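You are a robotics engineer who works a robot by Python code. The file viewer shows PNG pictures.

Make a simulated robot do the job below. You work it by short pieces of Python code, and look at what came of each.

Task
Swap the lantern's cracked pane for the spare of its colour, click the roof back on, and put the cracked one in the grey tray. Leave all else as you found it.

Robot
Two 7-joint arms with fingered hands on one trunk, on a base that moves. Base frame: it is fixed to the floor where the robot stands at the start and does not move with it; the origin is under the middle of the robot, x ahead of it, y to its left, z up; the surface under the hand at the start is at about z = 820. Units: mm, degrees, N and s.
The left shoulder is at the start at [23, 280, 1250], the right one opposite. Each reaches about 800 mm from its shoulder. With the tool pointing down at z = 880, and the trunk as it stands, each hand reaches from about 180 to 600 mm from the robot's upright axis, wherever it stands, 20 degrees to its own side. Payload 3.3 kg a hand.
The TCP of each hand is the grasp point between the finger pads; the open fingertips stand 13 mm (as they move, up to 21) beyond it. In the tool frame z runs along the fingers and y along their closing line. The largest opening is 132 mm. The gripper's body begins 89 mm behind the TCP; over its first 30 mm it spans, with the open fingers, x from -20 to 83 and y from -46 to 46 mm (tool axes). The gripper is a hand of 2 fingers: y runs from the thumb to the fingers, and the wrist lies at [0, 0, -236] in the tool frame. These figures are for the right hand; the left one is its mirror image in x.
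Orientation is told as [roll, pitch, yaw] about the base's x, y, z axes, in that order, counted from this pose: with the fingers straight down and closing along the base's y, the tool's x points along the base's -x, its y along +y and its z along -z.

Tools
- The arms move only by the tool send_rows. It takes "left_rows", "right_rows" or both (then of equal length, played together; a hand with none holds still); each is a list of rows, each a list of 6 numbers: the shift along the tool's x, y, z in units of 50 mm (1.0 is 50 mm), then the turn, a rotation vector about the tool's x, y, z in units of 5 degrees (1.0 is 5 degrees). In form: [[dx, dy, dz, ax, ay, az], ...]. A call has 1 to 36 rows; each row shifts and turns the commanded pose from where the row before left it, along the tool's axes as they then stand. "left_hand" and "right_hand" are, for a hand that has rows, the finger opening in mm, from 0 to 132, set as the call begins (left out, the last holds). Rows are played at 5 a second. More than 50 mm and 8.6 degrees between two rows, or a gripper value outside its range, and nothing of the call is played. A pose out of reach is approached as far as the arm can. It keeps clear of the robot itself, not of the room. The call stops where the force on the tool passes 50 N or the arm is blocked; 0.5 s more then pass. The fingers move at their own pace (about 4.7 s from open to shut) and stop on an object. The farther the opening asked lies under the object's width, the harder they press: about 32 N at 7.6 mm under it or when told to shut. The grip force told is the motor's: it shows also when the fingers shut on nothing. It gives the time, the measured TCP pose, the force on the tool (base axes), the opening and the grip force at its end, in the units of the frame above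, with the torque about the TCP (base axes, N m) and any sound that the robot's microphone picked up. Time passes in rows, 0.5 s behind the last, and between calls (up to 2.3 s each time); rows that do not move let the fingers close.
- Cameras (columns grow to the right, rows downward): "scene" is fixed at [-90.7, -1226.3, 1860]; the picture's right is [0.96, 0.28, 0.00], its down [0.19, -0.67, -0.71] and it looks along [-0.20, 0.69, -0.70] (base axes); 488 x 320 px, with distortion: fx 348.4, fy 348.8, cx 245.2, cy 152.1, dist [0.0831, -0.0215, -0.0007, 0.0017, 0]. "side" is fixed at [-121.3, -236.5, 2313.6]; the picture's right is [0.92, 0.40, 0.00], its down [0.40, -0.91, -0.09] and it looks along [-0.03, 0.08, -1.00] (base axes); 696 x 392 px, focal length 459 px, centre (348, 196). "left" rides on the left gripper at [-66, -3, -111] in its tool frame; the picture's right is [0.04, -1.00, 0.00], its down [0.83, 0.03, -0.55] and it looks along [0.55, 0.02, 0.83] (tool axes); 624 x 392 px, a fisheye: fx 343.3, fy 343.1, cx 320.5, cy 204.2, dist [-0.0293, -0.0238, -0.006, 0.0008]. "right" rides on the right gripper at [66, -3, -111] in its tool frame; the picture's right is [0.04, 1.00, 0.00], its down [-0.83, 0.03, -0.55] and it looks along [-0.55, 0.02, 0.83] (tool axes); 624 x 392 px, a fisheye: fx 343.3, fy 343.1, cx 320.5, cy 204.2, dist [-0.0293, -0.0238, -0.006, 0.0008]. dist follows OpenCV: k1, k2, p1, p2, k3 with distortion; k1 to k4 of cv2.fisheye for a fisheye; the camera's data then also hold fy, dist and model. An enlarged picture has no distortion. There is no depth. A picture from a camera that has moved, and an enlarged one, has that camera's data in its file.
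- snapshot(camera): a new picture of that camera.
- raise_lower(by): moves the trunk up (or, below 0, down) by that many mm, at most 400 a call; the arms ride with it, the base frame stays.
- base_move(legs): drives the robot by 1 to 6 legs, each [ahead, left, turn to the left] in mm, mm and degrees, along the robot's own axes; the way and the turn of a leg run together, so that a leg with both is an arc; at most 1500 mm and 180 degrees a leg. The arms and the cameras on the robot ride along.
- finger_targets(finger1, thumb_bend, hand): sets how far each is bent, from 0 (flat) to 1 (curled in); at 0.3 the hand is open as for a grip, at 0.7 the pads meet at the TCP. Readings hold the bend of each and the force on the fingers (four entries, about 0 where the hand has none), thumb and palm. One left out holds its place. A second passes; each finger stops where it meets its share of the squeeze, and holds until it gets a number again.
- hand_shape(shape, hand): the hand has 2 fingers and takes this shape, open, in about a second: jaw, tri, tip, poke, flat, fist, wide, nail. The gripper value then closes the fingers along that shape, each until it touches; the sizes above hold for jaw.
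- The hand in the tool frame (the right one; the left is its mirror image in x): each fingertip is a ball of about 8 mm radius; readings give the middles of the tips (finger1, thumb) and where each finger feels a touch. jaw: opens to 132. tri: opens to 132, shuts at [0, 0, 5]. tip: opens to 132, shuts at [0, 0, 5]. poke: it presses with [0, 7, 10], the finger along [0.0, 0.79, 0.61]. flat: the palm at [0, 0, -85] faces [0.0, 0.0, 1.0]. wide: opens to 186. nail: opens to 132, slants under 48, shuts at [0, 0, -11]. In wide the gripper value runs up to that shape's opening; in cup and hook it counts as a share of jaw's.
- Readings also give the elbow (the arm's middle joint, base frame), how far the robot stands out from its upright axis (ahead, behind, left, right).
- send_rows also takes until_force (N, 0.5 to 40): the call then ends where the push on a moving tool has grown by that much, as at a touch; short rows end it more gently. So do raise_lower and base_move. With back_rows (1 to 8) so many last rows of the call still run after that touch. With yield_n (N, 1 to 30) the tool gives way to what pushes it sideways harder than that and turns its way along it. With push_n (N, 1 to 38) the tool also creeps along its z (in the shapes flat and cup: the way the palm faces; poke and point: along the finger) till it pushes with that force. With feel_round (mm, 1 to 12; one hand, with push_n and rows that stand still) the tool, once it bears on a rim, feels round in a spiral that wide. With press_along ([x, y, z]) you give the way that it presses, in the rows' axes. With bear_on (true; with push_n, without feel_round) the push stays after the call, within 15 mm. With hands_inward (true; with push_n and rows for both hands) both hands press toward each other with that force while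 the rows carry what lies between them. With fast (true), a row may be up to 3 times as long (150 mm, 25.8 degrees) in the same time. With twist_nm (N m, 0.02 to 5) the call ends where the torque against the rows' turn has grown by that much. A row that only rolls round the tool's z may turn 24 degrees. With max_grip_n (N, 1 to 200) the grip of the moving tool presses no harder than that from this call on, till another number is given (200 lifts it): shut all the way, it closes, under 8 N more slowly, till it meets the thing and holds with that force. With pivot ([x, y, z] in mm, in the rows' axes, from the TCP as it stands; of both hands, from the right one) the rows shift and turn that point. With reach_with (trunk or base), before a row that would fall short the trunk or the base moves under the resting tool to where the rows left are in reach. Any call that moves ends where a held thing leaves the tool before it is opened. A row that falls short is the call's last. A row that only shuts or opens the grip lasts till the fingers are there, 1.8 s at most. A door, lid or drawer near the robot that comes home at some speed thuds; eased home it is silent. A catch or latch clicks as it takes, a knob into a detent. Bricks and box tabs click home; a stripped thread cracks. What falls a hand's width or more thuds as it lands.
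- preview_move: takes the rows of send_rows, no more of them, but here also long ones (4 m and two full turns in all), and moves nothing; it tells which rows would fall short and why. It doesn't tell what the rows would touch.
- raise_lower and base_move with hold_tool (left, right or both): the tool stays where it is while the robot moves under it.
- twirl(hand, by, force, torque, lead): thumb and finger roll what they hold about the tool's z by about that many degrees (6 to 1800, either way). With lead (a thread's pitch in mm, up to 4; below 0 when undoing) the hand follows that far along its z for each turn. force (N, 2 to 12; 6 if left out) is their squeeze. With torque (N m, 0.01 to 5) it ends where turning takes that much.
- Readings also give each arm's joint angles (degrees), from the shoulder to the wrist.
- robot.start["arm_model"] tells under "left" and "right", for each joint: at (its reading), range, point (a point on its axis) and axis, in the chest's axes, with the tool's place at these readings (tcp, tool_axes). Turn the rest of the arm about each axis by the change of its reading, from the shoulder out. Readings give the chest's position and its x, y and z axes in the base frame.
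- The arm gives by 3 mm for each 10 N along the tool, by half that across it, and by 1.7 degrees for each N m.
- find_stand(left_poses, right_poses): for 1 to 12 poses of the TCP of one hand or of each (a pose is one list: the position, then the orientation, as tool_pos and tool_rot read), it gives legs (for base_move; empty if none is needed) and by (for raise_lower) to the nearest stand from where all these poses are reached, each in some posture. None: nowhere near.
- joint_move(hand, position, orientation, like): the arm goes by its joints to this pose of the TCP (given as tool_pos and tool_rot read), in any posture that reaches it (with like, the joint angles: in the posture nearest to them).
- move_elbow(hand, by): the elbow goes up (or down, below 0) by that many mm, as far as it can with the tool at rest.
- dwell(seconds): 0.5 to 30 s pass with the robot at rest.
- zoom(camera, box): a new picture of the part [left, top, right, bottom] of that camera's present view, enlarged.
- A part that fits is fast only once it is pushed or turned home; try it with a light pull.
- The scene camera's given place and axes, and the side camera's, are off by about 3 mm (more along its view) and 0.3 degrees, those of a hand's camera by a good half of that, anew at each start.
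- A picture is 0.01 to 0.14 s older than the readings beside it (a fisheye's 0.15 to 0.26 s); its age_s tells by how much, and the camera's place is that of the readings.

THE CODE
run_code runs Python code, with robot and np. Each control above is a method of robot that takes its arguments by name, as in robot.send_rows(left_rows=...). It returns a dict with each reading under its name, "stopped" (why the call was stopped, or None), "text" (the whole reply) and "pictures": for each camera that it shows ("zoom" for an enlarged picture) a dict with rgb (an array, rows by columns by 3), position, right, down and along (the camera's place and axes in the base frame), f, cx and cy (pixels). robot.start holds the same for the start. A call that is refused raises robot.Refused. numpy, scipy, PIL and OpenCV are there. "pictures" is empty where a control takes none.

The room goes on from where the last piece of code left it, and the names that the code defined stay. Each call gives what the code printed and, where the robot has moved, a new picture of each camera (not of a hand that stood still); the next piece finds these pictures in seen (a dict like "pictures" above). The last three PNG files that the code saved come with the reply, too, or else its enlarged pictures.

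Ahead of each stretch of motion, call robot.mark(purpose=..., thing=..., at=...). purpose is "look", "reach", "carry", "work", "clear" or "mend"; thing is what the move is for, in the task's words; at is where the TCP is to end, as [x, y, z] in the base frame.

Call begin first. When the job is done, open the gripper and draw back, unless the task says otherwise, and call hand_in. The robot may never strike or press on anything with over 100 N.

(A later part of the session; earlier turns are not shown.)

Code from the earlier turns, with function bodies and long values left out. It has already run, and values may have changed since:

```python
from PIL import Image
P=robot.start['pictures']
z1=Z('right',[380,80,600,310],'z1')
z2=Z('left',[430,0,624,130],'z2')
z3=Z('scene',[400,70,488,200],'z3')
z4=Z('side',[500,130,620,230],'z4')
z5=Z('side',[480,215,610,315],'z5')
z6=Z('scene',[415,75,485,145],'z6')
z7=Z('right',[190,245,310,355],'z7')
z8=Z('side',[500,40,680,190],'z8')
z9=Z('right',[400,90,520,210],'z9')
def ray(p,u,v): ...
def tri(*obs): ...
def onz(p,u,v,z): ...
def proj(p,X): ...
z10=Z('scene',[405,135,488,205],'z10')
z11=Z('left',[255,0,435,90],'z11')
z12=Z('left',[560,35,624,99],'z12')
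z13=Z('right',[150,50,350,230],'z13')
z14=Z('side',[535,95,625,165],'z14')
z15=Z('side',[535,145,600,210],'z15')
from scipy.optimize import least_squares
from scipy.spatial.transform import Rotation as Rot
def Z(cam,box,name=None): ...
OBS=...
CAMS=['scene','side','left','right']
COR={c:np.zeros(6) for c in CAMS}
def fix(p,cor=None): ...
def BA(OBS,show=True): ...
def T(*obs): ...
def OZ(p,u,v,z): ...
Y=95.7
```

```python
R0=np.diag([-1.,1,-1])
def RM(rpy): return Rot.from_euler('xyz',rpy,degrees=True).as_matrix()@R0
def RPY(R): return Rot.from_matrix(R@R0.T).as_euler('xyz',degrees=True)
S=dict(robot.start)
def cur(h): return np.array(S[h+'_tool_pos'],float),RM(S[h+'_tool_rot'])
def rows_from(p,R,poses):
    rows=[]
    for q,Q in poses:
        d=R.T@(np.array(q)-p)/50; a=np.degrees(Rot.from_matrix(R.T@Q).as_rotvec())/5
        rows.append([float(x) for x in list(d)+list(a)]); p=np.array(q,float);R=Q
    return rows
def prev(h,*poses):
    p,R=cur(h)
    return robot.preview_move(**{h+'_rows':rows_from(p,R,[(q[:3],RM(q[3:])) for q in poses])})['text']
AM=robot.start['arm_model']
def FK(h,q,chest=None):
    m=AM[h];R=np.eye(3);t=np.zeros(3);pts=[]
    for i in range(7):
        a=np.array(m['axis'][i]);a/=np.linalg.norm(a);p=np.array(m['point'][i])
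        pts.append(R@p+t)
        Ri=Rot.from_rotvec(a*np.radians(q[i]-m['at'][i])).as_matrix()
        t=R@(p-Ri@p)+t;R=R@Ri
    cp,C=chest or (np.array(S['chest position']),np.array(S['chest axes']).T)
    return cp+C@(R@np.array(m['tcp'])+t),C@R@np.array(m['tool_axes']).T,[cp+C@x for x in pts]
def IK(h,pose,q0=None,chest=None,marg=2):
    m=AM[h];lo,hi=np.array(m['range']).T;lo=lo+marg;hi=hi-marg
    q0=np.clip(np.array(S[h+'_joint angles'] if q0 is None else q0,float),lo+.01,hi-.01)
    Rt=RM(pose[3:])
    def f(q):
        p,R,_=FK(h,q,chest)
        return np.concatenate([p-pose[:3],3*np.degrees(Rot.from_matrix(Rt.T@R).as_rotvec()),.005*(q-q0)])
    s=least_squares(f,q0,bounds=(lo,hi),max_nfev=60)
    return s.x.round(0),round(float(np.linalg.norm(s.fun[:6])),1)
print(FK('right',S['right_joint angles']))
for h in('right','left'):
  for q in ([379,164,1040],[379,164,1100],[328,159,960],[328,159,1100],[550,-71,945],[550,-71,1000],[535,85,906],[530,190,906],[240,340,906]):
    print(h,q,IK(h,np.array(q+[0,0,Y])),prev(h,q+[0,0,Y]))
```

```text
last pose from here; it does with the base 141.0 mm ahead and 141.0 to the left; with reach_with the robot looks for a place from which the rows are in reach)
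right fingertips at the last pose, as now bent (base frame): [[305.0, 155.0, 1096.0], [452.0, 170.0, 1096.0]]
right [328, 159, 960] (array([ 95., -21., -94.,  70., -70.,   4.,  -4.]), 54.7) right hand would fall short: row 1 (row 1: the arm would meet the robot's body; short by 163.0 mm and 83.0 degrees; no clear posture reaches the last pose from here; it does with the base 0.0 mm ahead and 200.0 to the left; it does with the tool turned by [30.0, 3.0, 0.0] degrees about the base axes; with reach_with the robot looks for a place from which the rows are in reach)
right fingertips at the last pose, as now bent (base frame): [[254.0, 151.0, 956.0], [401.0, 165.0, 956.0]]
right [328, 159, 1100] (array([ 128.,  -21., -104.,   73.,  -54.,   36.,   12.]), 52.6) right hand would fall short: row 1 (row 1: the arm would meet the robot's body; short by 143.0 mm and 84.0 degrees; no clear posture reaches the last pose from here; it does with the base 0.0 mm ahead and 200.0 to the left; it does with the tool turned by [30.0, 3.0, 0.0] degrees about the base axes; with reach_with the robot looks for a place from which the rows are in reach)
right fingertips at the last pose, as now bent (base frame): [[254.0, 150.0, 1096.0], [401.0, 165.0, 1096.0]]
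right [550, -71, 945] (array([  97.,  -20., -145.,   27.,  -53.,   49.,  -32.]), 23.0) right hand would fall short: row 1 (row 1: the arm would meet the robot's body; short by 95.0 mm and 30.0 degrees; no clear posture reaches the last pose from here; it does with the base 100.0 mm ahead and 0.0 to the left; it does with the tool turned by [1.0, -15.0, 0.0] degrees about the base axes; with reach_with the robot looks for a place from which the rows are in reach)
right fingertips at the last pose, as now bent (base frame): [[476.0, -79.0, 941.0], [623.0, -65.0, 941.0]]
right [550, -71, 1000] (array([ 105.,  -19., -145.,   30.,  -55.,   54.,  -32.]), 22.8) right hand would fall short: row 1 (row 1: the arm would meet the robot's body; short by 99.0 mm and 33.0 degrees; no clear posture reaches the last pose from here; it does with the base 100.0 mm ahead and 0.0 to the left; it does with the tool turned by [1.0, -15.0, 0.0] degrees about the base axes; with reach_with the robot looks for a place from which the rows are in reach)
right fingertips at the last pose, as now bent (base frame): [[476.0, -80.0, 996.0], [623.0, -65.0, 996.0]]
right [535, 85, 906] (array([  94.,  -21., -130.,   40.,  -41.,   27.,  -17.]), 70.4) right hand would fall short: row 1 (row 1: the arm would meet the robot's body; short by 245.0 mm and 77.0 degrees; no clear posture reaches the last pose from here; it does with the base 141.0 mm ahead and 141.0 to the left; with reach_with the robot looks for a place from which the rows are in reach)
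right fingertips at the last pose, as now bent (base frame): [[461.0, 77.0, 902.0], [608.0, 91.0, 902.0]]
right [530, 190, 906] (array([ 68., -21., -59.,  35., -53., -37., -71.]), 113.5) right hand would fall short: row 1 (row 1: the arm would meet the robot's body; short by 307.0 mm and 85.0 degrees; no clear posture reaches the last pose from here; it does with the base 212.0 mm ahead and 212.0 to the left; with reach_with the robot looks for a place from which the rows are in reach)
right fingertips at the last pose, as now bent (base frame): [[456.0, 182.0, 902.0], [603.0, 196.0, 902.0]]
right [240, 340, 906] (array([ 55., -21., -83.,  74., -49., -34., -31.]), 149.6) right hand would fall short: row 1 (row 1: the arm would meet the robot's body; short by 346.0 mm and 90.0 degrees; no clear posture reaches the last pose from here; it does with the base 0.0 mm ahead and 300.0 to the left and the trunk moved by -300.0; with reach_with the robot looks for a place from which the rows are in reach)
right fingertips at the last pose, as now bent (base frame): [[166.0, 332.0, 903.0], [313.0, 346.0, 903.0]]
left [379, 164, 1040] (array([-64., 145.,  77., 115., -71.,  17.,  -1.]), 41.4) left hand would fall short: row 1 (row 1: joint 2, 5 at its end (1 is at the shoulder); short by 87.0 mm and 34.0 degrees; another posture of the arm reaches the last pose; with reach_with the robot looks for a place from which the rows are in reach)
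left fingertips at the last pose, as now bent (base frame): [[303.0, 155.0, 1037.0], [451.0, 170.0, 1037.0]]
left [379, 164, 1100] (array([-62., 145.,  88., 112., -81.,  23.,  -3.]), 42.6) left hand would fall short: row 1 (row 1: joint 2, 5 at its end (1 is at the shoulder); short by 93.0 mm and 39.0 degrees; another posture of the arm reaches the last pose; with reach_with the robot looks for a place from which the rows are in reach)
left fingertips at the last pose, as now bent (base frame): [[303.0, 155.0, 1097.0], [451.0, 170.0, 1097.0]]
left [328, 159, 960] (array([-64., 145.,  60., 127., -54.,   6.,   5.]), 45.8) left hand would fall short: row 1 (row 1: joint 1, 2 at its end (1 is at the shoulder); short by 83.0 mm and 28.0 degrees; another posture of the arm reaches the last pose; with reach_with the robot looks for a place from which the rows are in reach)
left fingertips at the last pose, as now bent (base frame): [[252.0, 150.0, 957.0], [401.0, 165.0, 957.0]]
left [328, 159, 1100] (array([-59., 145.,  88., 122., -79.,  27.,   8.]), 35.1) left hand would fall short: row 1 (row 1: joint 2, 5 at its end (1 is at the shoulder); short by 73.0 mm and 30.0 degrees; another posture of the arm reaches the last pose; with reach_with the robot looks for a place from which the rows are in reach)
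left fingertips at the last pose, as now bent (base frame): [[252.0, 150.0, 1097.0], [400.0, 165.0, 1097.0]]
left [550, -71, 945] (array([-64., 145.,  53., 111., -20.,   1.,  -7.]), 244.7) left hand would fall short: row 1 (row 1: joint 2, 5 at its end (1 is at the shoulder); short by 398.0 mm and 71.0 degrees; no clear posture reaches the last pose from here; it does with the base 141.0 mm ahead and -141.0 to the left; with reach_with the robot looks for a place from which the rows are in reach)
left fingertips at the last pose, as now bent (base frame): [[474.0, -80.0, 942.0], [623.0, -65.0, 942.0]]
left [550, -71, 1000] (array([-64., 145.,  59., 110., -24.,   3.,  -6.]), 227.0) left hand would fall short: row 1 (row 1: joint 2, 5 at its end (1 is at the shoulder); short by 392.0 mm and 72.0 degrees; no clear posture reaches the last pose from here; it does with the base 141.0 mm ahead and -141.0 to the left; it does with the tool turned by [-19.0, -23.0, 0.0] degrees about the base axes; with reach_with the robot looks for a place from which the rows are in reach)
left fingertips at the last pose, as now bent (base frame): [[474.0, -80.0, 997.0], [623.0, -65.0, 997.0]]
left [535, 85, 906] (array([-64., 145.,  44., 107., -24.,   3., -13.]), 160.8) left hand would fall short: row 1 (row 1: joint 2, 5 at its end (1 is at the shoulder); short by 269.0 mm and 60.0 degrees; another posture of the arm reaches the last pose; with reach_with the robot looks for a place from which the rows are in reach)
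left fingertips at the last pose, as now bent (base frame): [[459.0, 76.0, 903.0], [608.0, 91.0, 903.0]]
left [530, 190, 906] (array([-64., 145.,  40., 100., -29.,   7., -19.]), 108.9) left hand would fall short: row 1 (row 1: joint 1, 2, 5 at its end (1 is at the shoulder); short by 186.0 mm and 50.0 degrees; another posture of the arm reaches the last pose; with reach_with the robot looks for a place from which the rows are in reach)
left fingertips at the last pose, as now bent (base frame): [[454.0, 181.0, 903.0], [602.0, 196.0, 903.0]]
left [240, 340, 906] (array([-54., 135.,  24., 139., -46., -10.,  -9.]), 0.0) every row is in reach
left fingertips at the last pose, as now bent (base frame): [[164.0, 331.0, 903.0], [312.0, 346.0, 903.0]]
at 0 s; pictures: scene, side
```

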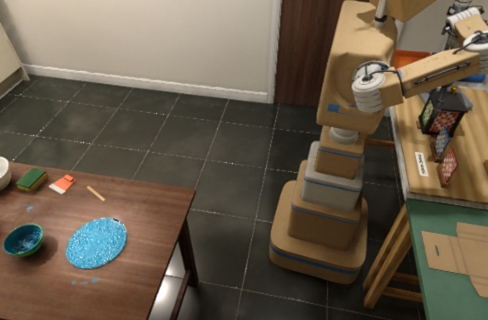

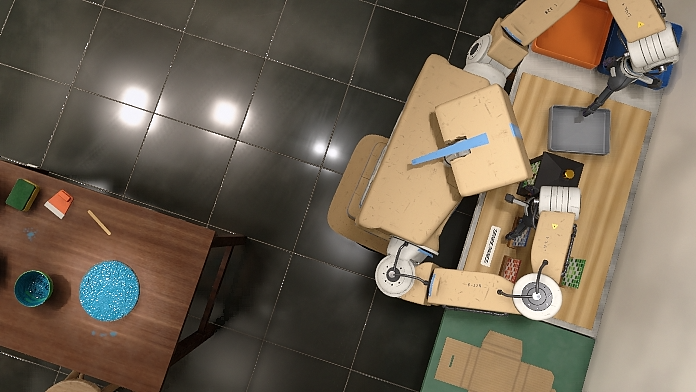

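```python
def Rz(a): return Rot.from_euler('z',a,degrees=True).as_matrix()
def Rx(a): return Rot.from_euler('x',a,degrees=True).as_matrix()
def Ry(a): return Rot.from_euler('y',a,degrees=True).as_matrix()
def ori(lean,yaw=5.7): return RPY(Rz(yaw)@Rx(lean)@Rz(90)@R0)
C0=(np.array(S['chest position'])-[3,-.5,0],np.array(S['chest axes']).T)
def chest(bx,by,th,dz=0): return Rz(th)@C0[0]+[bx,by,dz],Rz(th)@C0[1]
qR=S['right_joint angles']
import time
for b in [(0,160,5.7),(20,160,5.7),(20,200,5.7),(20,160,12),(0,220,0),(0,200,10)]:
  print('base',b)
  for lean in (0,15):
    print(' lean',lean)
    for q in ([379,164,1040],[328,159,960],[328,159,1100],[550,-71,945],[550,-71,1000],[525,75,906]):
        print('   R',q,*IK('right',np.r_[q,ori(lean)],qR,chest(*b)))
    for q in ([328,159,960],[328,159,1100]):
        print('   L',q,*IK('left',np.r_[q,ori(-lean)],qR,chest(*b)))
print('door',OZ(P['scene'],275,104,0),OZ(P['scene'],25,73,0))
za=Z('scene',[260,100,440,320],'za')
zb=Z('left',[340,110,600,300],'zb')
zc=Z('right',[200,0,440,70],'zc')
```

```text
base (0, 160, 5.7)
 lean 0
   R [379, 164, 1040] [ 123.   -8. -117.   83.  -62.   36.    2.] 0.0
   R [328, 159, 960] [ 111.   -6. -112.   96.  -64.   17.   12.] 0.0
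   R [328, 159, 1100] [ 131.   -4. -106.   94.  -68.   39.   10.] 0.0
   R [550, -71, 945] [ 100.    8. -134.   40.  -67.   38.  -54.] 0.0
   R [550, -71, 1000] [ 111.    8. -145.   49.  -60.   48.  -45.] 0.0
   R [525, 75, 906] [  96.  -12. -145.   37.  -53.   46.  -28.] 0.0
   L [328, 159, 960] [ 115.  -21. -118.   82.  -56.   27.   15.] 0.0
   L [328, 159, 1100] [ 134.  -18. -111.   78.  -63.   47.   10.] 0.0
 lean 15
   R [379, 164, 1040] [ 118.    9. -110.   96.  -55.   25.    3.] 0.0
   R [328, 159, 960] [ 106.   10. -109.  108.  -55.    7.   10.] 0.0
   R [328, 159, 1100] [122.  13. -96. 106. -66.  27.  12.] 0.0
   R [550, -71, 945] [ 100.   18. -131.   43.  -58.   46.  -55.] 0.0
   R [550, -71, 1000] [ 109.   18. -138.   49.  -55.   53.  -49.] 0.0
   R [525, 75, 906] [  95.    4. -125.   47.  -53.   36.  -37.] 0.0
   L [328, 159, 960] [ 109.   -4. -112.   97.  -50.   12.   14.] 0.0
   L [328, 159, 1100] [ 125.   -1. -101.   94.  -59.   30.   15.] 0.0
base (20, 160, 5.7)
 lean 0
   R [379, 164, 1040] [ 122.   -6. -112.   88.  -65.   32.    5.] 0.0
   R [328, 159, 960] [ 112.   -6. -112.  101.  -62.   16.   18.] 0.0
   R [328, 159, 1100] [ 130.   -3. -101.   98.  -71.   37.   13.] 0.0
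   R [550, -71, 945] [ 107.   14. -138.   60.  -58.   35.  -41.] 0.0
   R [550, -71, 1000] [ 112.   14. -134.   58.  -67.   38.  -46.] 0.0
   R [525, 75, 906] [  96.   -7. -127.   43.  -66.   30.  -36.] 0.0
   L [328, 159, 960] [ 116.  -20. -116.   87.  -56.   25.   20.] 0.0
   L [328, 159, 1100] [ 136.  -17. -109.   85.  -59.   46.   17.] 0.0
 lean 15
   R [379, 164, 1040] [ 117.   10. -106.  101.  -58.   22.    7.] 0.0
   R [328, 159, 960] [ 105.   10. -106.  113.  -57.    4.   13.] 0.0
   R [328, 159, 1100] [120.  13. -92. 111. -68.  25.  16.] 0.0
   R [550, -71, 945] [  99.   25. -117.   51.  -67.   33.  -58.] 0.0
   R [550, -71, 1000] [ 113.   23. -136.   62.  -53.   46.  -44.] 0.0
   R [525, 75, 906] [ 100.    8. -132.   62.  -42.   33.  -24.] 0.0
   L [328, 159, 960] [ 108.   -3. -110.  102.  -52.    8.   17.] 0.0
   L [328, 159, 1100] [124.   0. -96.  99. -61.  28.  19.] 0.0
base (20, 200, 5.7)
 lean 0
   R [379, 164, 1040] [ 121.    2. -108.   96.  -70.   28.    4.] 0.0
   R [328, 159, 960] [ 110.    2. -109.  109.  -66.   12.   17.] 0.0
   R [328, 159, 1100] [127.   5. -97. 106. -76.  34.  13.] 0.0
   R [550, -71, 945] [ 103.   20. -125.   54.  -70.   27.  -55.] 0.0
   R [550, -71, 1000] [ 114.   18. -138.   61.  -64.   39.  -48.] 0.0
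   R [525, 75, 906] [  97.    2. -123.   52.  -67.   24.  -37.] 0.0
   L [328, 159, 960] [ 98. -21. -95.  74. -82.   8.   6.] 10.6
   L [328, 159, 1100] [ 134.  -21. -106.   78.  -62.   45.   16.] 8.4
 lean 15
   R [379, 164, 1040] [ 115.   18. -104.  107.  -62.   20.    4.] 0.0
   R [328, 159, 960] [ 102.   19. -103.  119.  -62.    2.   11.] 0.0
   R [328, 159, 1100] [119.  21. -89. 117. -71.  25.  15.] 0.0
   R [550, -71, 945] [ 101.   28. -125.   53.  -62.   39.  -59.] 0.0
   R [550, -71, 1000] [ 110.   27. -130.   55.  -65.   45.  -58.] 0.0
   R [525, 75, 906] [ 102.   14. -132.   67.  -42.   32.  -27.] 0.0
   L [328, 159, 960] [ 110.  -11. -111.   94.  -49.   12.   20.] 0.0
   L [328, 159, 1100] [126.  -7. -99.  92. -57.  30.  21.] 0.0
base (20, 160, 12)
 lean 0
   R [379, 164, 1040] [ 121.    2. -109.   97.  -68.   28.   11.] 0.0
   R [328, 159, 960] [ 110.    1. -109.  109.  -67.   12.   24.] 0.0
   R [328, 159, 1100] [127.   4. -96. 105. -76.  34.  19.] 0.0
   R [550, -71, 945] [ 106.   29. -125.   71.  -68.   22.  -42.] 0.0
   R [550, -71, 1000] [ 116.   27. -131.   73.  -69.   30.  -40.] 0.0
   R [525, 75, 906] [  98.    8. -121.   62.  -66.   20.  -27.] 0.0
   L [328, 159, 960] [ 98. -21. -95.  75. -82.   9.   0.] 7.4
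   L [328, 159, 1100] [ 134.  -21. -106.   78.  -63.   45.    9.] 5.2
 lean 15
   R [379, 164, 1040] [ 114.   18. -102.  109.  -63.   17.   11.] 0.0
   R [328, 159, 960] [ 102.   17. -102.  120.  -63.   -0.   19.] 0.0
   R [328, 159, 1100] [118.  20. -88. 118. -72.  23.  23.] 0.0
   R [550, -71, 945] [ 105.   39. -123.   71.  -60.   30.  -48.] 0.0
   R [550, -71, 1000] [ 117.   37. -135.   75.  -55.   38.  -42.] 0.0
   R [525, 75, 906] [ 100.   21. -124.   74.  -48.   23.  -24.] 0.0
   L [328, 159, 960] [ 110.  -10. -112.   95.  -48.   14.   13.] 0.0
   L [328, 159, 1100] [ 126.   -6. -100.   92.  -56.   32.   14.] 0.0
base (0, 220, 0)
 lean 0
   R [379, 164, 1040] [ 120.   -3. -111.   85.  -69.   31.   -7.] 0.0
   R [328, 159, 960] [ 110.   -1. -111.  101.  -65.   15.    6.] 0.0
   R [328, 159, 1100] [ 130.    2. -105.   98.  -70.   37.    3.] 0.0
   R [550, -71, 945] [  97.    3. -145.   27.  -62.   50.  -61.] 6.1
   R [550, -71, 1000] [ 104.    3. -145.   30.  -67.   52.  -63.] 7.8
   R [525, 75, 906] [  93.  -13. -145.   27.  -58.   48.  -41.] 2.9
   L [328, 159, 960] [ 98. -21. -96.  68. -82.  10.   5.] 7.5
   L [328, 159, 1100] [ 133.  -21. -110.   74.  -63.   46.   16.] 7.5
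 lean 15
   R [379, 164, 1040] [ 118.   12. -112.   97.  -55.   27.   -5.] 0.0
   R [328, 159, 960] [ 101.   16. -103.  109.  -62.    7.   -1.] 0.0
   R [328, 159, 1100] [122.  17. -97. 108. -66.  29.   3.] 0.0
   R [550, -71, 945] [  96.   10. -145.   26.  -50.   62.  -58.] 6.1
   R [550, -71, 1000] [ 103.   11. -145.   30.  -56.   64.  -60.] 7.8
   R [525, 75, 906] [  96.    1. -140.   42.  -40.   48.  -33.] 0.0
   L [328, 159, 960] [ 109.  -10. -113.   92.  -49.   12.   22.] 0.0
   L [328, 159, 1100] [ 126.   -6. -101.   90.  -57.   31.   22.] 0.0
base (0, 200, 10)
 lean 0
   R [379, 164, 1040] [ 122.    6. -112.   98.  -67.   28.    5.] 0.0
   R [328, 159, 960] [ 110.    7. -110.  110.  -67.   12.   17.] 0.0
   R [328, 159, 1100] [126.  10. -98. 107. -77.  33.  13.] 0.0
   R [550, -71, 945] [ 104.   25. -128.   56.  -69.   28.  -54.] 0.0
   R [550, -71, 1000] [ 114.   23. -138.   60.  -67.   37.  -50.] 0.0
   R [525, 75, 906] [  96.    8. -120.   52.  -69.   22.  -39.] 0.0
   L [328, 159, 960] [ 97. -21. -95.  71. -78.   7.  -1.] 24.0
   L [328, 159, 1100] [ 132.  -21. -106.   75.  -59.   43.   11.] 22.3
 lean 15
   R [379, 164, 1040] [ 115.   23. -104.  107.  -63.   20.    3.] 0.0
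   R [328, 159, 960] [ 103.   24. -105.  120.  -61.    2.   10.] 0.0
   R [328, 159, 1100] [119.  25. -90. 118. -72.  25.  14.] 0.0
   R [550, -71, 945] [ 108.   32. -142.   60.  -46.   45.  -47.] 0.0
   R [550, -71, 1000] [ 111.   31. -133.   56.  -63.   45.  -57.] 0.0
   R [525, 75, 906] [ 100.   20. -128.   66.  -47.   30.  -32.] 0.0
   L [328, 159, 960] [ 111.  -17. -115.   84.  -45.   19.   14.] 0.0
   L [328, 159, 1100] [ 126.  -14. -101.   80.  -58.   35.   12.] 0.0
door [-533.1 1260.7    0. ] [-2943.   1054.6    -0. ]
at 0 s; pictures: za.png, zb.png, zc.png
```

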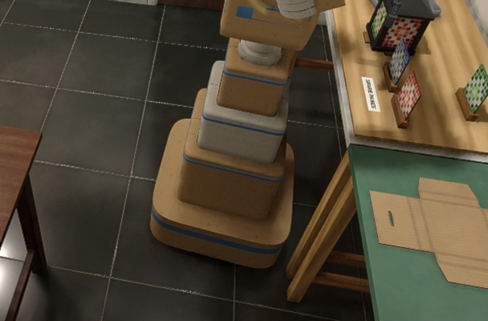

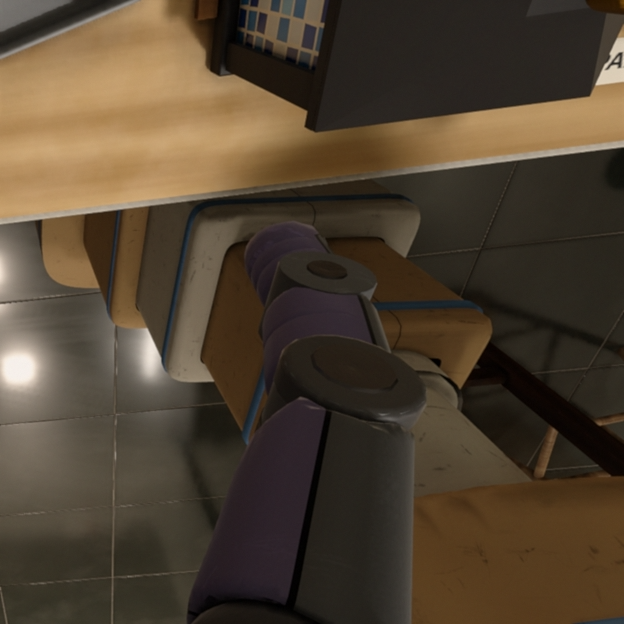

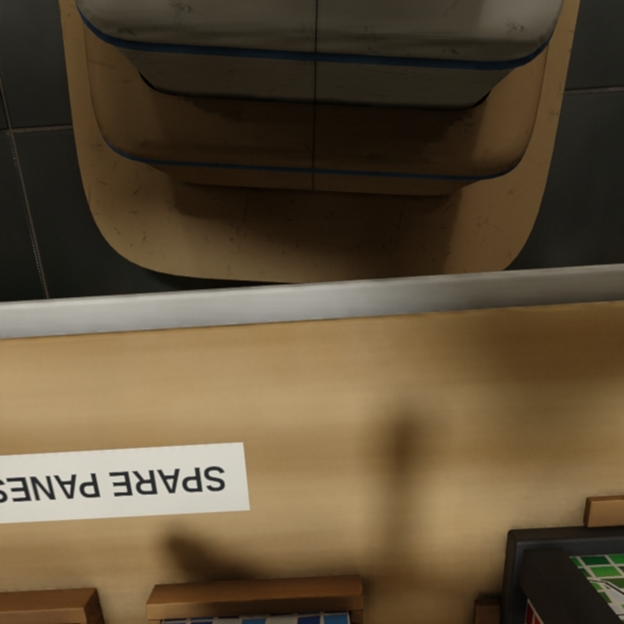

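```python
print('trunk grey front',T((zb,314,199),(zc,316,58)))
print('table edge',OZ(zc,0,303,820),OZ(zc,623,265,820))
qL=S['left_joint angles']
def laypose(lean,elev,az=19.):
    # pane frame -> hand; hand azimuth az-lean, elevation elev
    return RPY(Rz(az-lean)@Ry(-(90-elev))@Rz(90)@R0)
for b in [(15,160,6),(20,130,6),(20,110,6)]:
  print('base',b)
  for lean in (30,40,50):
    q0=qL
    for q in ([328,159,960],[328,159,1100]):
        s=IK('left',np.r_[q,ori(-lean)],q0,chest(*b));q0=s[0]
        print('   L',lean,q,*s)
    print('   lay',*IK('left',np.r_[[388,355,880],laypose(lean,25)],q0,chest(*b)))
  for lean in (10,20):
    print('   lay normal',lean,*IK('left',np.r_[[388,355,880],laypose(lean,25)],[60,40,-60,110,0,0,0],chest(*b)))
qa=np.array(qL);qb=np.array([120,5,-100,99,-60,28,19])
for t in np.linspace(0,1,9):
    p,R,pts=FK('left',qa+(qb-qa)*t,chest(15,160,6));print(p.round(),R[:,2],pts[3].round())
```

```text
trunk grey front (array([134.8,  -0.9, 653. ]), [1.7, 1.7])
table edge [ 242.5 -128.3  820. ] [218.2 129.  820. ]
base (15, 160, 6)
   L 30 [328, 159, 960] [-64. 145.  49. 131. -14.  -2.  -2.] 109.3
   L 30 [328, 159, 1100] [-64. 145.  77. 128. -33.   9.  13.] 65.4
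   lay [-64. 145.  17. 134.  12. -42. -61.] 103.1
   L 40 [328, 159, 960] [-64. 145.  46. 131.  -8.  -2.  -4.] 100.2
   L 40 [328, 159, 1100] [-64. 145.  72. 128. -25.   7.  11.] 45.7
   lay [-64. 145.  14. 131.  19. -35. -72.] 94.9
   L 50 [328, 159, 960] [-64. 145.  42. 131.  -1.  -2.  -6.] 96.5
   L 50 [328, 159, 1100] [-64. 145.  66. 128. -16.   5.   8.] 29.7
   lay [-64. 145.  11. 129.  24. -26. -80.] 88.0
   lay normal 10 [  62.   19. -117.  116.  -40. -106.  -23.] 0.0
   lay normal 20 [  24.   29.  -97.  115.   82.  -44. -170.] 3.9
base (20, 130, 6)
   L 30 [328, 159, 960] [-64. 145.  48. 131. -15.  -2.  -2.] 86.0
   L 30 [328, 159, 1100] [-64. 145.  79. 127. -39.  12.  13.] 44.8
   lay [-64. 145.  13. 134.  17. -43. -64.] 93.0
   L 40 [328, 159, 960] [-64. 145.  44. 131.  -8.  -2.  -5.] 76.4
   L 40 [328, 159, 1100] [-64. 145.  74. 127. -31.  10.  12.] 23.4
   lay [-64. 145.   8. 131.  25. -35. -75.] 85.9
   L 50 [328, 159, 960] [-64. 145.  39. 130.  -0.  -1.  -8.] 73.3
   L 50 [328, 159, 1100] [-64. 145.  67. 126. -20.   8.   9.] 5.1
   lay [-64. 145.   5. 128.  30. -25. -83.] 79.8
   lay normal 10 [  65.   23. -121.  119.  -44. -106.  -17.] 0.0
   lay normal 20 [  18.   34.  -90.  119.   76.  -41. -170.] 0.0
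base (20, 110, 6)
   L 30 [328, 159, 960] [-64. 145.  48. 130. -16.  -1.  -3.] 71.5
   L 30 [328, 159, 1100] [-64. 145.  81. 126. -43.  14.  13.] 32.5
   lay [-64. 145.  10. 133.  20. -43. -66.] 87.2
   L 40 [328, 159, 960] [-64. 145.  43. 130.  -8.  -1.  -6.] 61.6
   L 40 [328, 159, 1100] [-64. 145.  76. 125. -35.  13.  11.] 10.2
   lay [-64. 145.   5. 130.  29. -34. -77.] 80.9
   L 50 [328, 159, 960] [-64. 145.  37. 129.   1.   0.  -9.] 59.0
   L 50 [328, 159, 1100] [-57. 145.  58. 126. -14.  11.   8.] 0.0
   lay [-64. 145.   1. 127.  33. -24. -85.] 75.5
   lay normal 10 [  15.   31.  -87.  116.   82.  -40. -170.] 11.6
   lay normal 20 [  11.   38.  -79.  121.   66.  -39. -167.] 0.0
[ 296.  573. 1134.] [ 0.  0. -1.] [  82.  623. 1466.]
[ 288.  619. 1135.] [ 0.2  -0.21 -0.96] [  10.  681. 1417.]
[ 297.  616. 1110.] [ 0.34 -0.43 -0.84] [ -21.  719. 1338.]
[ 329.  560. 1087.] [ 0.38 -0.65 -0.67] [   2.  734. 1257.]
[ 366.  464. 1087.] [ 0.28 -0.81 -0.52] [  68.  723. 1204.]
[ 379.  351. 1106.] [ 0.09 -0.88 -0.47] [ 154.  687. 1198.]
[ 362.  252. 1119.] [-0.09 -0.81 -0.58] [ 229.  629. 1239.]
[ 336.  193. 1105.] [-0.16 -0.6  -0.78] [ 268.  553. 1312.]
[ 339.  188. 1078.] [-0.02 -0.27 -0.96] [ 261.  466. 1389.]
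at 0 s; pictures: none, as the robot has not moved
```

```python
def upd(r,hs=('left','right')):
    S.update({k:v for k,v in r.items() if k not in('pictures','text')})
    print('stopped:',r['stopped'],'t',r.get('time_s'))
    for h in hs:
        print(h,'pos',S[h+'_tool_pos'],'rot',S[h+'_tool_rot'],'F',S[h+'_contact_force'],'T',S[h+'_wrist_torque'],'w',S[h+'_gripper_width'],'g',S[h+'_finger_force'],'q',S[h+'_joint angles'])
    extra=[l for l in r['text'].split('\n') if l.split(':')[0] not in robot.start]
    if extra: print(' | '.join(extra))
    return r
robot.mark(purpose='reach',thing='lantern roof',at=[293,196,1062])
r=upd(robot.base_move(legs=[[20,160,6]]))
print(S['robot x, y, heading'],S['chest position'])
```

```text
stopped: None t 2.0
left pos [297.6, 573.4, 1131.6] rot [0.1, 0.1, 5.9] F [0.3, 0.3, -0.3] T [0.02, 0.04, -0.01] w 132.0 g 0.1 q [-17.1, 141.2, 26.2, 114.2, -64.8, 42.1, -125.6]
right pos [293.2, 192.9, 1062.1] rot [-0.1, 0.1, 6.1] F [-0.4, 0.0, 0.5] T [0.0, 0.0, 0.0] w 131.9 g 0.1 q [116.5, -9.7, -89.1, 96.1, -83.5, 24.7, 107.4]
[12.8, 155.1, 6.1] [18.3, 161.3, 1250.3]
at 2 s; pictures: scene, right, left, side
```

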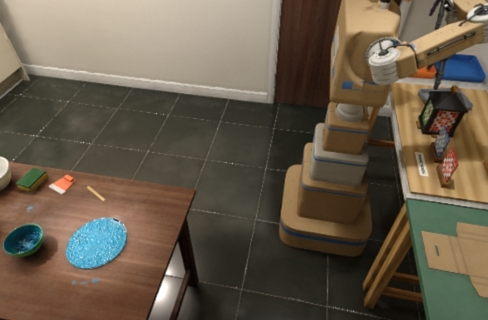

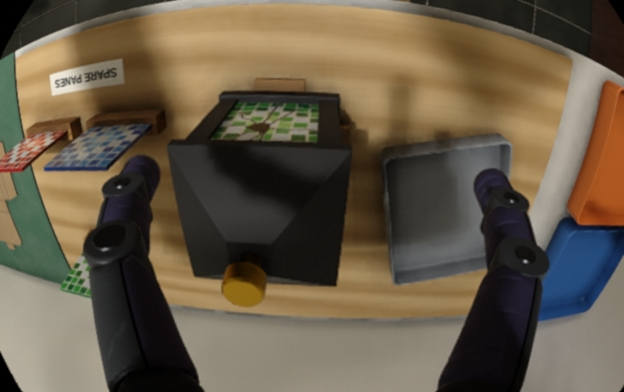

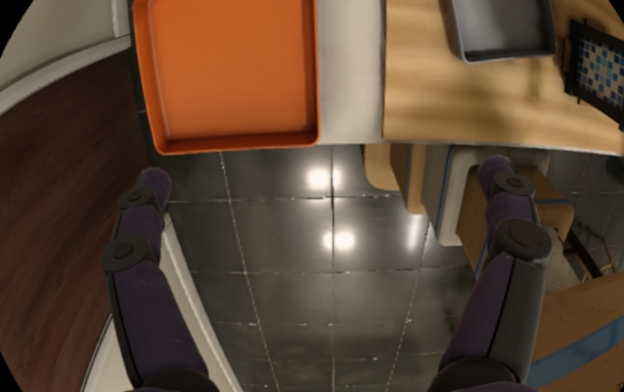

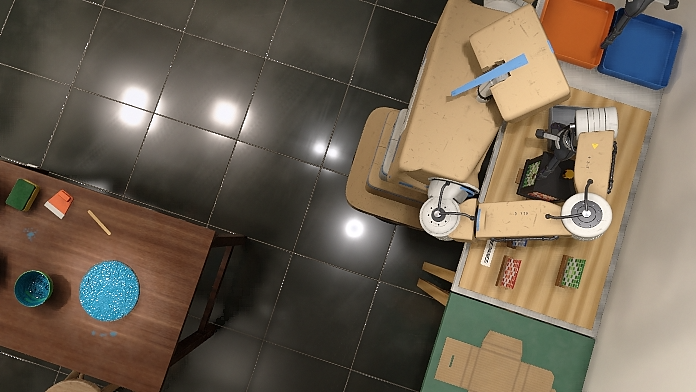

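```python
a1=Z('right',[150,70,380,320],'a1')
a2=Z('right',[190,70,360,170],'a2')
a3=Z('scene',[418,78,478,140],'a3')
```

```text
at 2 s; pictures: a1.png, a2.png, a3.png
```

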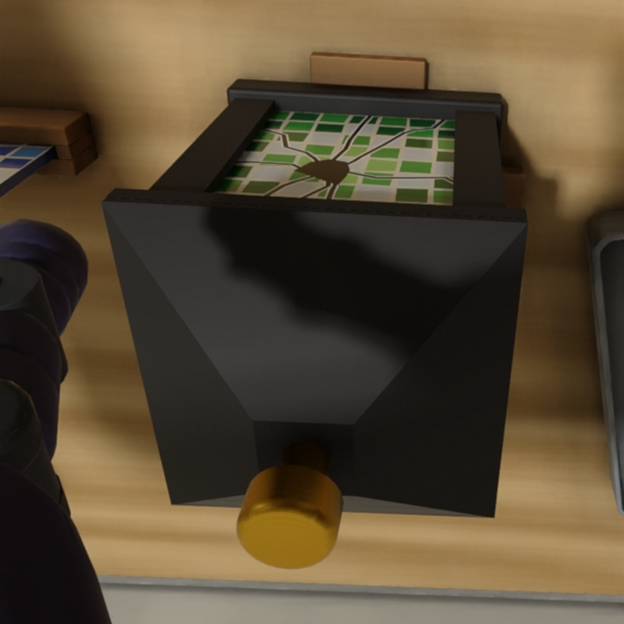

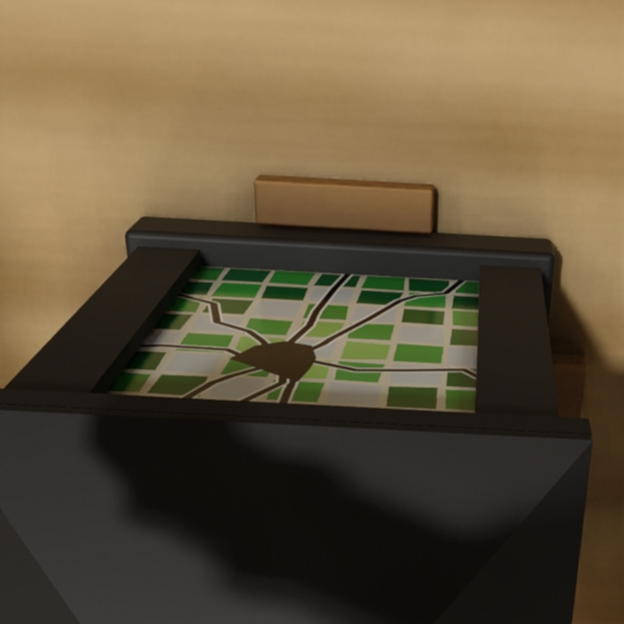

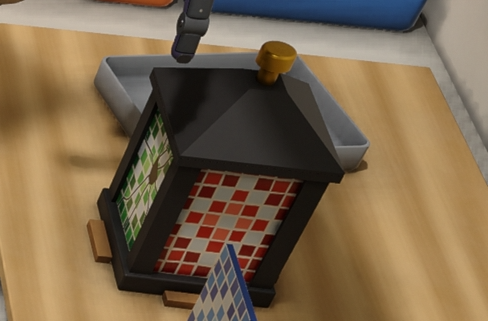

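```python
a4=Z('right',[30,45,175,185],'a4')
a5=Z('right',[370,120,530,295],'a5')
a6=Z('right',[195,225,295,320],'a6')
```

```text
at 2 s; pictures: a4.png, a5.png, a6.png
```

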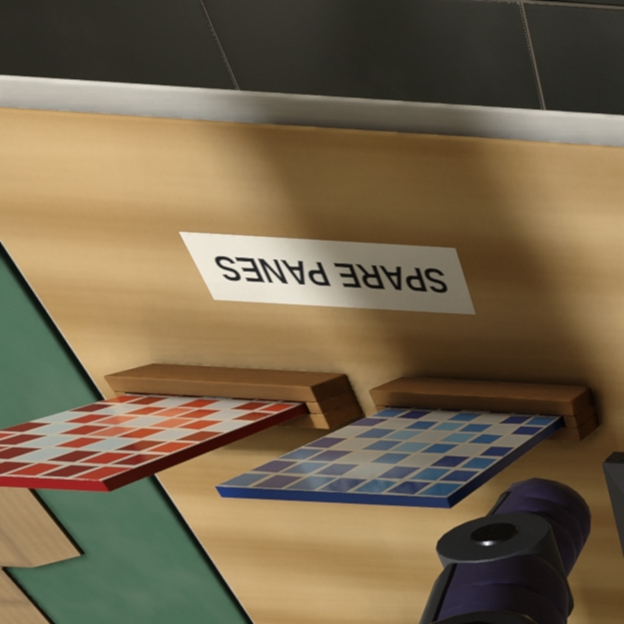

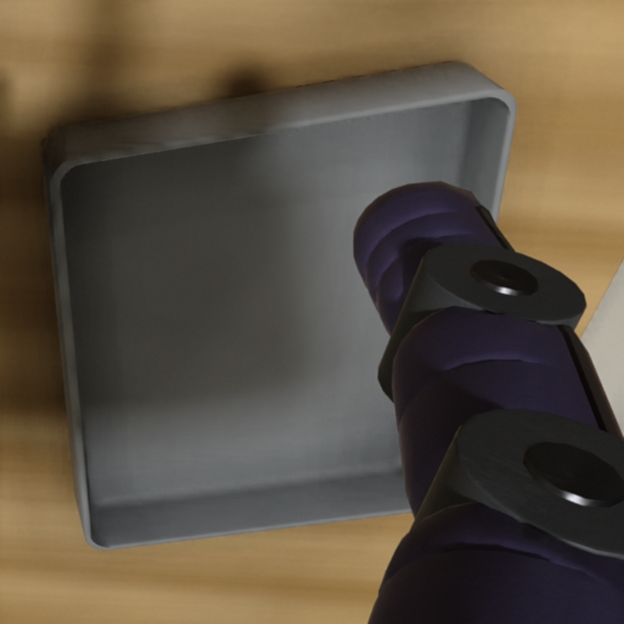

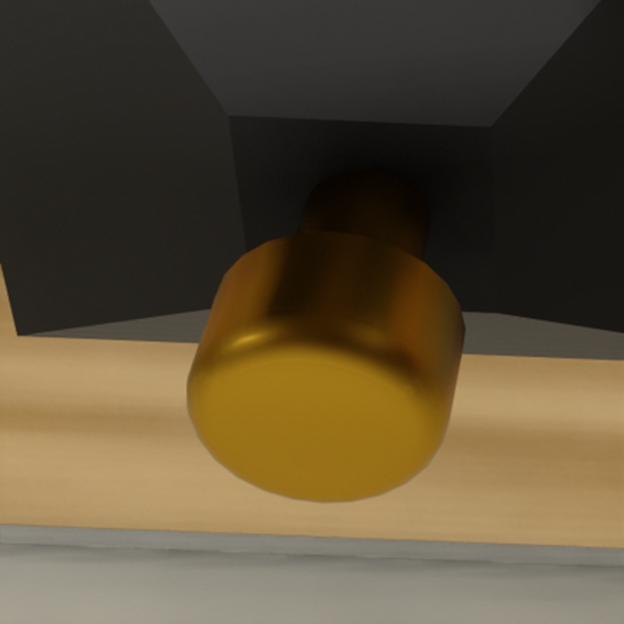

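```python
OBS['L1'].append((a4,179,232));OBS['L2'].append((a4,214,299));OBS['L3'].append((a4,456,248));OBS['L4'].append((a4,475,314))
OBS['b-'].append((a4,218,492));OBS['red+'].append((a4,105,486))
OBS['b+']=[(a4,448,502),(z13,597,520),(z12,398,389),(a3,229,244)]
OBS['knob']+=[(a6,316,412),(a3,279,50)]
OBS['r-+']+=[(a1,527,224),(a3,153,68)];OBS['r++'].append((a1,495,517));OBS['r+-']+=[(a1,172,504),(a3,344,173)]
OBS['r--']=[(a1,102,203),(z9,220,472),(a3,176,154)]
OBS['cleat-']=[(a2,254,181),(z9,190,150)];OBS['cleat+']=[(a2,434,190),(z9,400,140)]
BA(OBS)
LC=np.mean([T(*OBS[k])[0] for k in ('r-+','r++','r+-','r--')],0);print('centre',LC)
a=T(*OBS['r-+'])[0]+T(*OBS['r++'])[0]-T(*OBS['r--'])[0]-T(*OBS['r+-'])[0];print('yaw',np.degrees(np.arctan2(-a[0],a[1])))
a=-T(*OBS['r-+'])[0]+T(*OBS['r++'])[0]-T(*OBS['r--'])[0]+T(*OBS['r+-'])[0];print('yaw',np.degrees(np.arctan2(a[1],a[0])))
print('crack bottom1',T((a2,348,274),(z9,308,246)),'crack bottom2',T((a2,458,280),(z9,441,239)))
print('post front',T((a2,481,266),(z9,461,222)),T((a2,137,249),(z9,75,242)))
for z in (1012,1015,1018,1020): print(z,OZ(a6,230,115,z),OZ(a6,492,126,z))
```

```text
{'scene': array([ 0.12, -1.01,  4.29,  0.2 , -0.01,  0.  ]), 'side': array([ 0.34,  0.61,  4.69, -0.02,  0.08,  0.35]), 'left': array([ 0.43,  0.23, -0.48,  0.08, -0.37,  0.03]), 'right': array([1.  , 0.56, 1.93, 0.04, 0.06, 0.2 ])}
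L1 (array([ 303. , -152. ,  835.4]), [0.3, 0.5, 0.3, 0.4, 0.3])
L2 (array([ 332.5, -149.3,  835.4]), [0.1, 0.4, 0.3, 0.3, 0.3])
L3 (array([291. , -23.1, 835.7]), [0.2, 0.6, 0.5, 0.2])
L4 (array([320.2, -20.5, 836.2]), [0.4, 0.9, 0.2, 0.4])
knob (array([ 379.1,  164.1, 1044.6]), [0.6, 1.0, 0.6, 0.8, 0.5])
r-+ (array([314. , 219. , 978.4]), [0.2, 1.0, 1.0, 0.3, 0.2])
r++ (array([432.7, 230.5, 979.8]), [0.2, 1.0, 0.9])
r+- (array([444.4, 109.5, 978.2]), [0.5, 0.2, 0.9, 0.9, 0.5])
g- (array([ 555. , -113.3,  953.5]), [0.1, 0.1])
g+ (array([546.3, -26.1, 954.4]), [0.2, 0.2])
b- (array([369.7, -60.3, 954.5]), [0.4, 0.4, 0.3, 0.5])
red+ (array([ 373.5, -102. ,  954.2]), [0.5, 0.6, 0.9, 0.9])
tray-+ (array([322.8, 408.2, 864.4]), [0.3, 0.7, 0.8])
tray-- (array([366.5, 272.5, 866.4]), [0.5, 0.5])
b+ (array([361.3,  26.5, 955. ]), [0.5, 0.5, 0.3, 0.4])
r-- (array([323. ,  98.2, 979.4]), [1.5, 1.0, 1.6])
cleat- (array([309.5, 133.2, 840. ]), [0.7, 0.7])
cleat+ (array([304.5, 183.5, 841.4]), [0.5, 0.5])
centre [378.52 164.3  978.95]
yaw 4.893043703465735
yaw 5.424565753651555
crack bottom1 (array([327.4, 162.4, 854.5]), [0.5, 0.5]) crack bottom2 (array([323.8, 193.1, 856.8]), [0.6, 0.6])
post front (array([320.6, 199.1, 852.4]), [0.4, 0.4]) (array([328.3, 104.4, 856.1]), [0.6, 0.6])
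1012 [ 370.4  147.6 1012. ] [ 367.9  176.1 1012. ]
1015 [ 367.7  148.3 1015. ] [ 365.3  176.3 1015. ]
1018 [ 365.1  149.  1018. ] [ 362.7  176.5 1018. ]
1020 [ 363.3  149.5 1020. ] [ 361.   176.6 1020. ]
at 2 s; pictures: none, as the robot has not moved
```

```python
from scipy.spatial.transform import Slerp
from math import comb
def path(h,goal,rpy=None,via=(),step=30,astep=7,n=None,start=None,rot_span=(0,1)):
    p,R=start or cur(h)
    Q=R if rpy is None else RM(rpy)
    C=np.array([p]+[np.array(v,float) for v in via]+[np.array(goal,float)]);m=len(C)-1
    tt=np.linspace(0,1,400)
    B=sum(comb(m,i)*((1-tt)**(m-i)*tt**i)[:,None]*C[i] for i in range(m+1))
    s=np.r_[0,np.cumsum(np.linalg.norm(np.diff(B,axis=0),axis=1))]+tt*1e-6
    rv=Rot.from_matrix(R.T@Q).as_rotvec();ang=np.degrees(np.linalg.norm(rv))/(rot_span[1]-rot_span[0])
    n=n or max(2,int(np.ceil(1.2*max(s[-1]/step,ang/astep))))
    w=np.minimum(1,np.minimum(np.arange(1,n+1),np.arange(n,0,-1))/2.5);u=np.cumsum(w)/w.sum()
    out=[]
    for x in u:
        y=np.clip((x-rot_span[0])/(rot_span[1]-rot_span[0]),0,1)
        out.append((np.array([np.interp(x*s[-1],s,B[:,k]) for k in range(3)]),R@Rot.from_rotvec(rv*y).as_matrix()))
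    return out
def rows(h,poses): return rows_from(*cur(h),poses)
def go(h,poses,hand=None,still=0,**kw):
    rr=rows(h,poses)+[[0]*6]*still
    a={h+'_rows':rr}
    if hand is not None: a[h+'_hand']=hand
    return upd(robot.send_rows(**a,**kw),[h])
def pv(h,poses): 
    t=robot.preview_move(**{h+'_rows':rows(h,poses)})['text'];print(t);return t.startswith('every row')
ps=path('right',[379,164,1078],[0,0,95.4],via=[[305,190,1092],[375,165,1095]],astep=8)
print(len(ps))
if pv('right',ps):
    robot.mark(purpose='reach',thing='lantern roof',at=[379,164,1039])
    r=go('right',ps,hand=55)
```

```text
14
every row is in reach
right fingertips at the last pose, as now bent (base frame): [[304.0, 157.0, 1074.0], [451.0, 171.0, 1074.0]]
stopped: None t 5.9
right pos [377.0, 163.1, 1080.5] rot [-0.2, -0.3, 95.3] F [-0.9, -0.3, 0.3] T [0.02, 0.01, 0.02] w 54.3 g 0.0 q [133.0, -6.7, -117.7, 89.5, -56.3, 41.8, 9.3]
right joints allow a turn about the tool's z of: [170.0, -170.0]
at 6 s; pictures: scene, right, side
```

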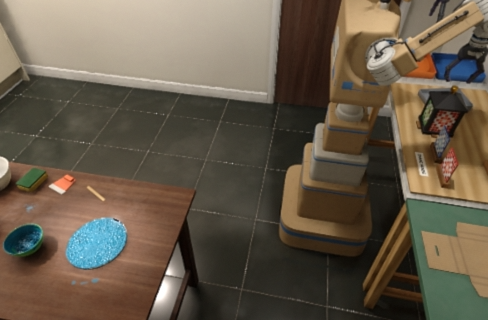

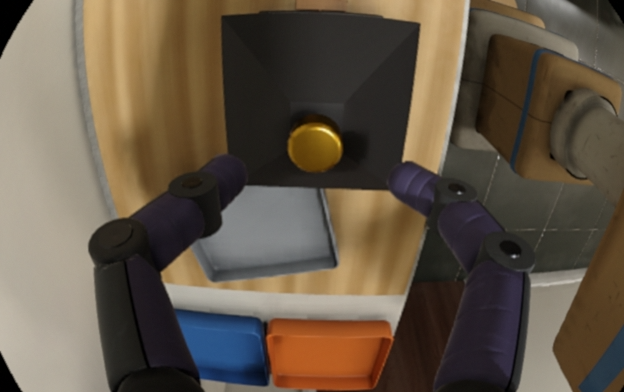

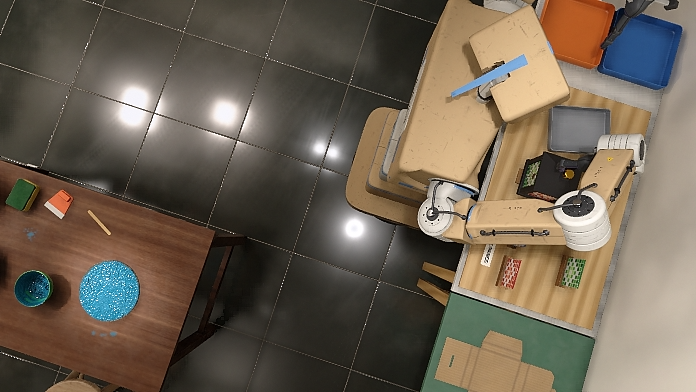

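```python
r=upd(robot.snapshot(camera='right'),['right'])
print(S['right_fingertips'],S['right_bend'])
b1=Z('right',[200,0,440,220],'b1')
b2=Z('scene',[420,40,488,125],'b2')
print(b1['position'])
for k in ('knob','r-+','r++','r+-','r--'): print(k,proj(fix(b1),T(*OBS[k])[0]),proj(b1,T(*OBS[k])[0]))
p,R=cur('right')
for t in S['right_fingertips']: print(p+R@t,proj(fix(b1),p+R@t),proj(b1,p+R@t),proj(fix(b2),p+R@t))
```

```text
stopped: None t None
right pos [377.0, 163.1, 1080.5] rot [-0.2, -0.3, 95.3] F [-0.9, -0.3, 0.3] T [0.02, 0.01, 0.02] w 54.3 g 0.0 q [133.0, -6.7, -117.7, 89.5, -56.3, 41.8, 9.3]
taken
[[0.2, 35.0, 5.0], [0.7, -36.3, 4.5]] [0.54, 0.53]
[ 384.9   96.9 1192.9]
knob [294.99 437.39] [300.92 440.79]
r-+ [468.36 527.41] [471.01 529.28]
r++ [118.89 518.39] [124.32 519.17]
r+- [65.05 91.3 ] [74.08 97.11]
r-- [555.08 114.77] [559.01 121.64]
[ 342.18  159.7  1075.38] [492.98 509.35] [496.79 513.13] [275.43 149.88]
[ 413.22  165.78 1076.12] [102.84 494.9 ] [112.4  497.65] [348.41 156.57]
at 6 s; pictures: b1.png, b2.png
```

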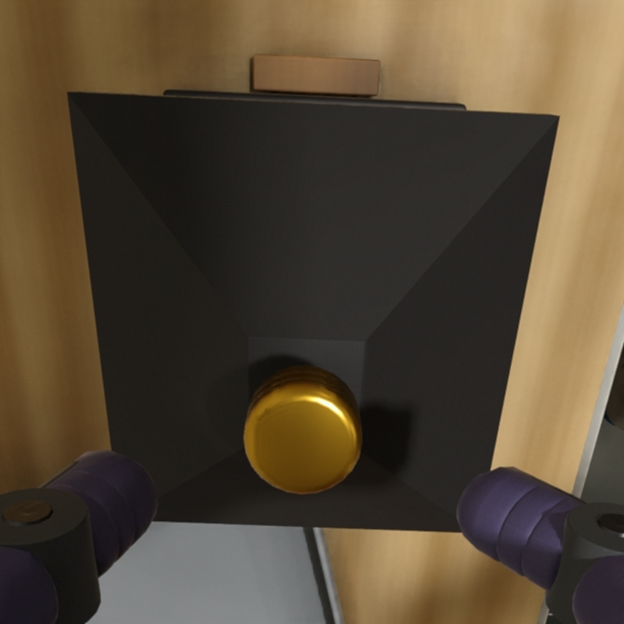

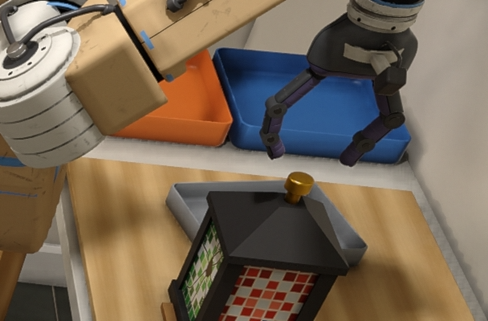

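```python
TIPOBS=[(b1,499,512,p+R@S['right_fingertips'][0]),(b1,112,496,p+R@S['right_fingertips'][1])]
robot.mark(purpose='reach',thing='lantern roof',at=[379,164,1042])
r=go('right',path('right',[378.7,163.8,1042.3],[0,0,95.4],step=14),hand=38,still=1)
c1=Z('right',[240,130,400,260],'c1')
p,R=cur('right');print(S['right_fingertips'],proj(c1,[378.7,163.8,1044.5]),proj(c1,[p[0],p[1],1044.5]))
c2=Z('scene',[430,60,488,115],'c2')
```

```text
stopped: None t 7.4
right pos [379.2, 164.7, 1040.2] rot [0.3, 0.3, 95.5] F [-0.5, 0.1, -0.6] T [-0.02, 0.0, 0.02] w 38.0 g 0.0 q [127.8, -8.1, -119.4, 89.6, -55.1, 37.0, 10.2]
right joints allow a turn about the tool's z of: [170.0, -100.0]
[[-0.2, 27.4, 5.1], [-0.1, -27.0, 5.3]] [307.68 273.54] [301.43 280.84]
at 7 s; pictures: scene, right, side, c1.png, c2.png
```

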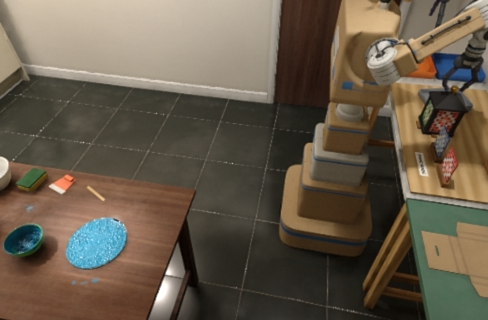

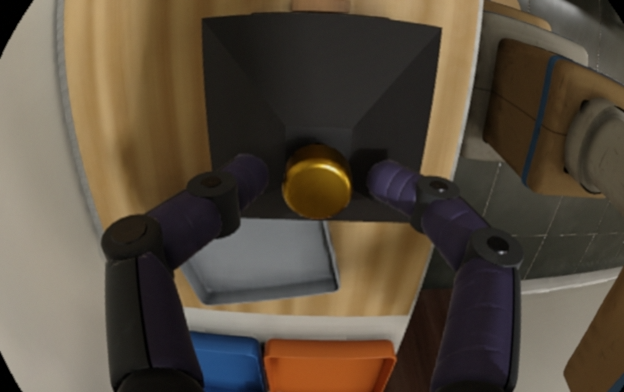

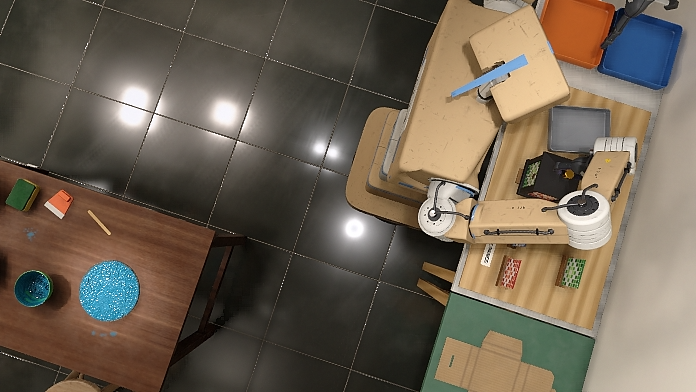

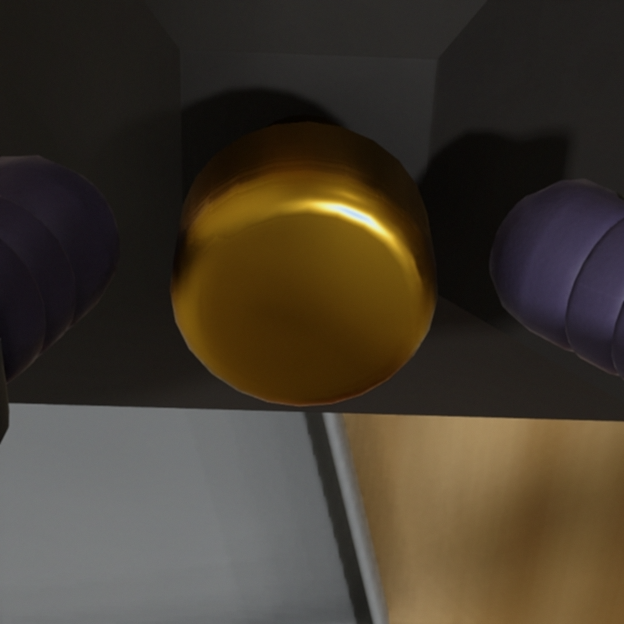

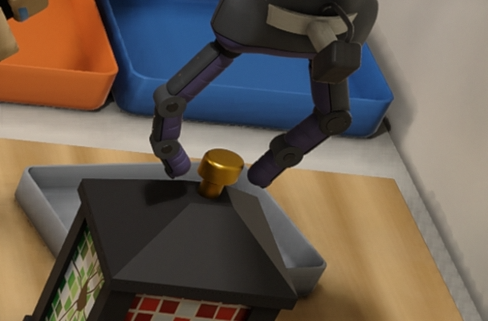

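```python
r=go('right',path('right',[379.0,165.0,1042.0],n=2),hand=10,still=4)
print(S['right_fingertips'],S['right_finger forces'])
G0=cur('right')
d1=Z('right',[190,0,450,240],'d1')
d2=Z('scene',[412,70,482,145],'d2')
```

```text
stopped: None t 9.1
right pos [378.2, 164.9, 1043.4] rot [0.3, 0.3, 95.5] F [0.3, 0.0, 0.6] T [-0.07, -0.01, 0.02] w 22.1 g 31.6 q [128.1, -8.4, -119.2, 89.2, -55.3, 37.5, 10.1]
left_mean force: [0.09, -0.41, -0.1] | right_mean force: [0.93, -0.79, -0.57] | right_touch: [[-1.1, 13.6, 3.8], [-0.8, -12.8, 3.6]] | right joints allow a turn about the tool's z of: [170.0, -100.0] | heard: pop
[[0.4, 18.6, 4.0], [0.4, -17.2, 3.6]] [28.9, 0.0, 0.1, 0.0, 29.3, 0.1]
at 9 s; pictures: scene, right, side, d1.png, d2.png
```

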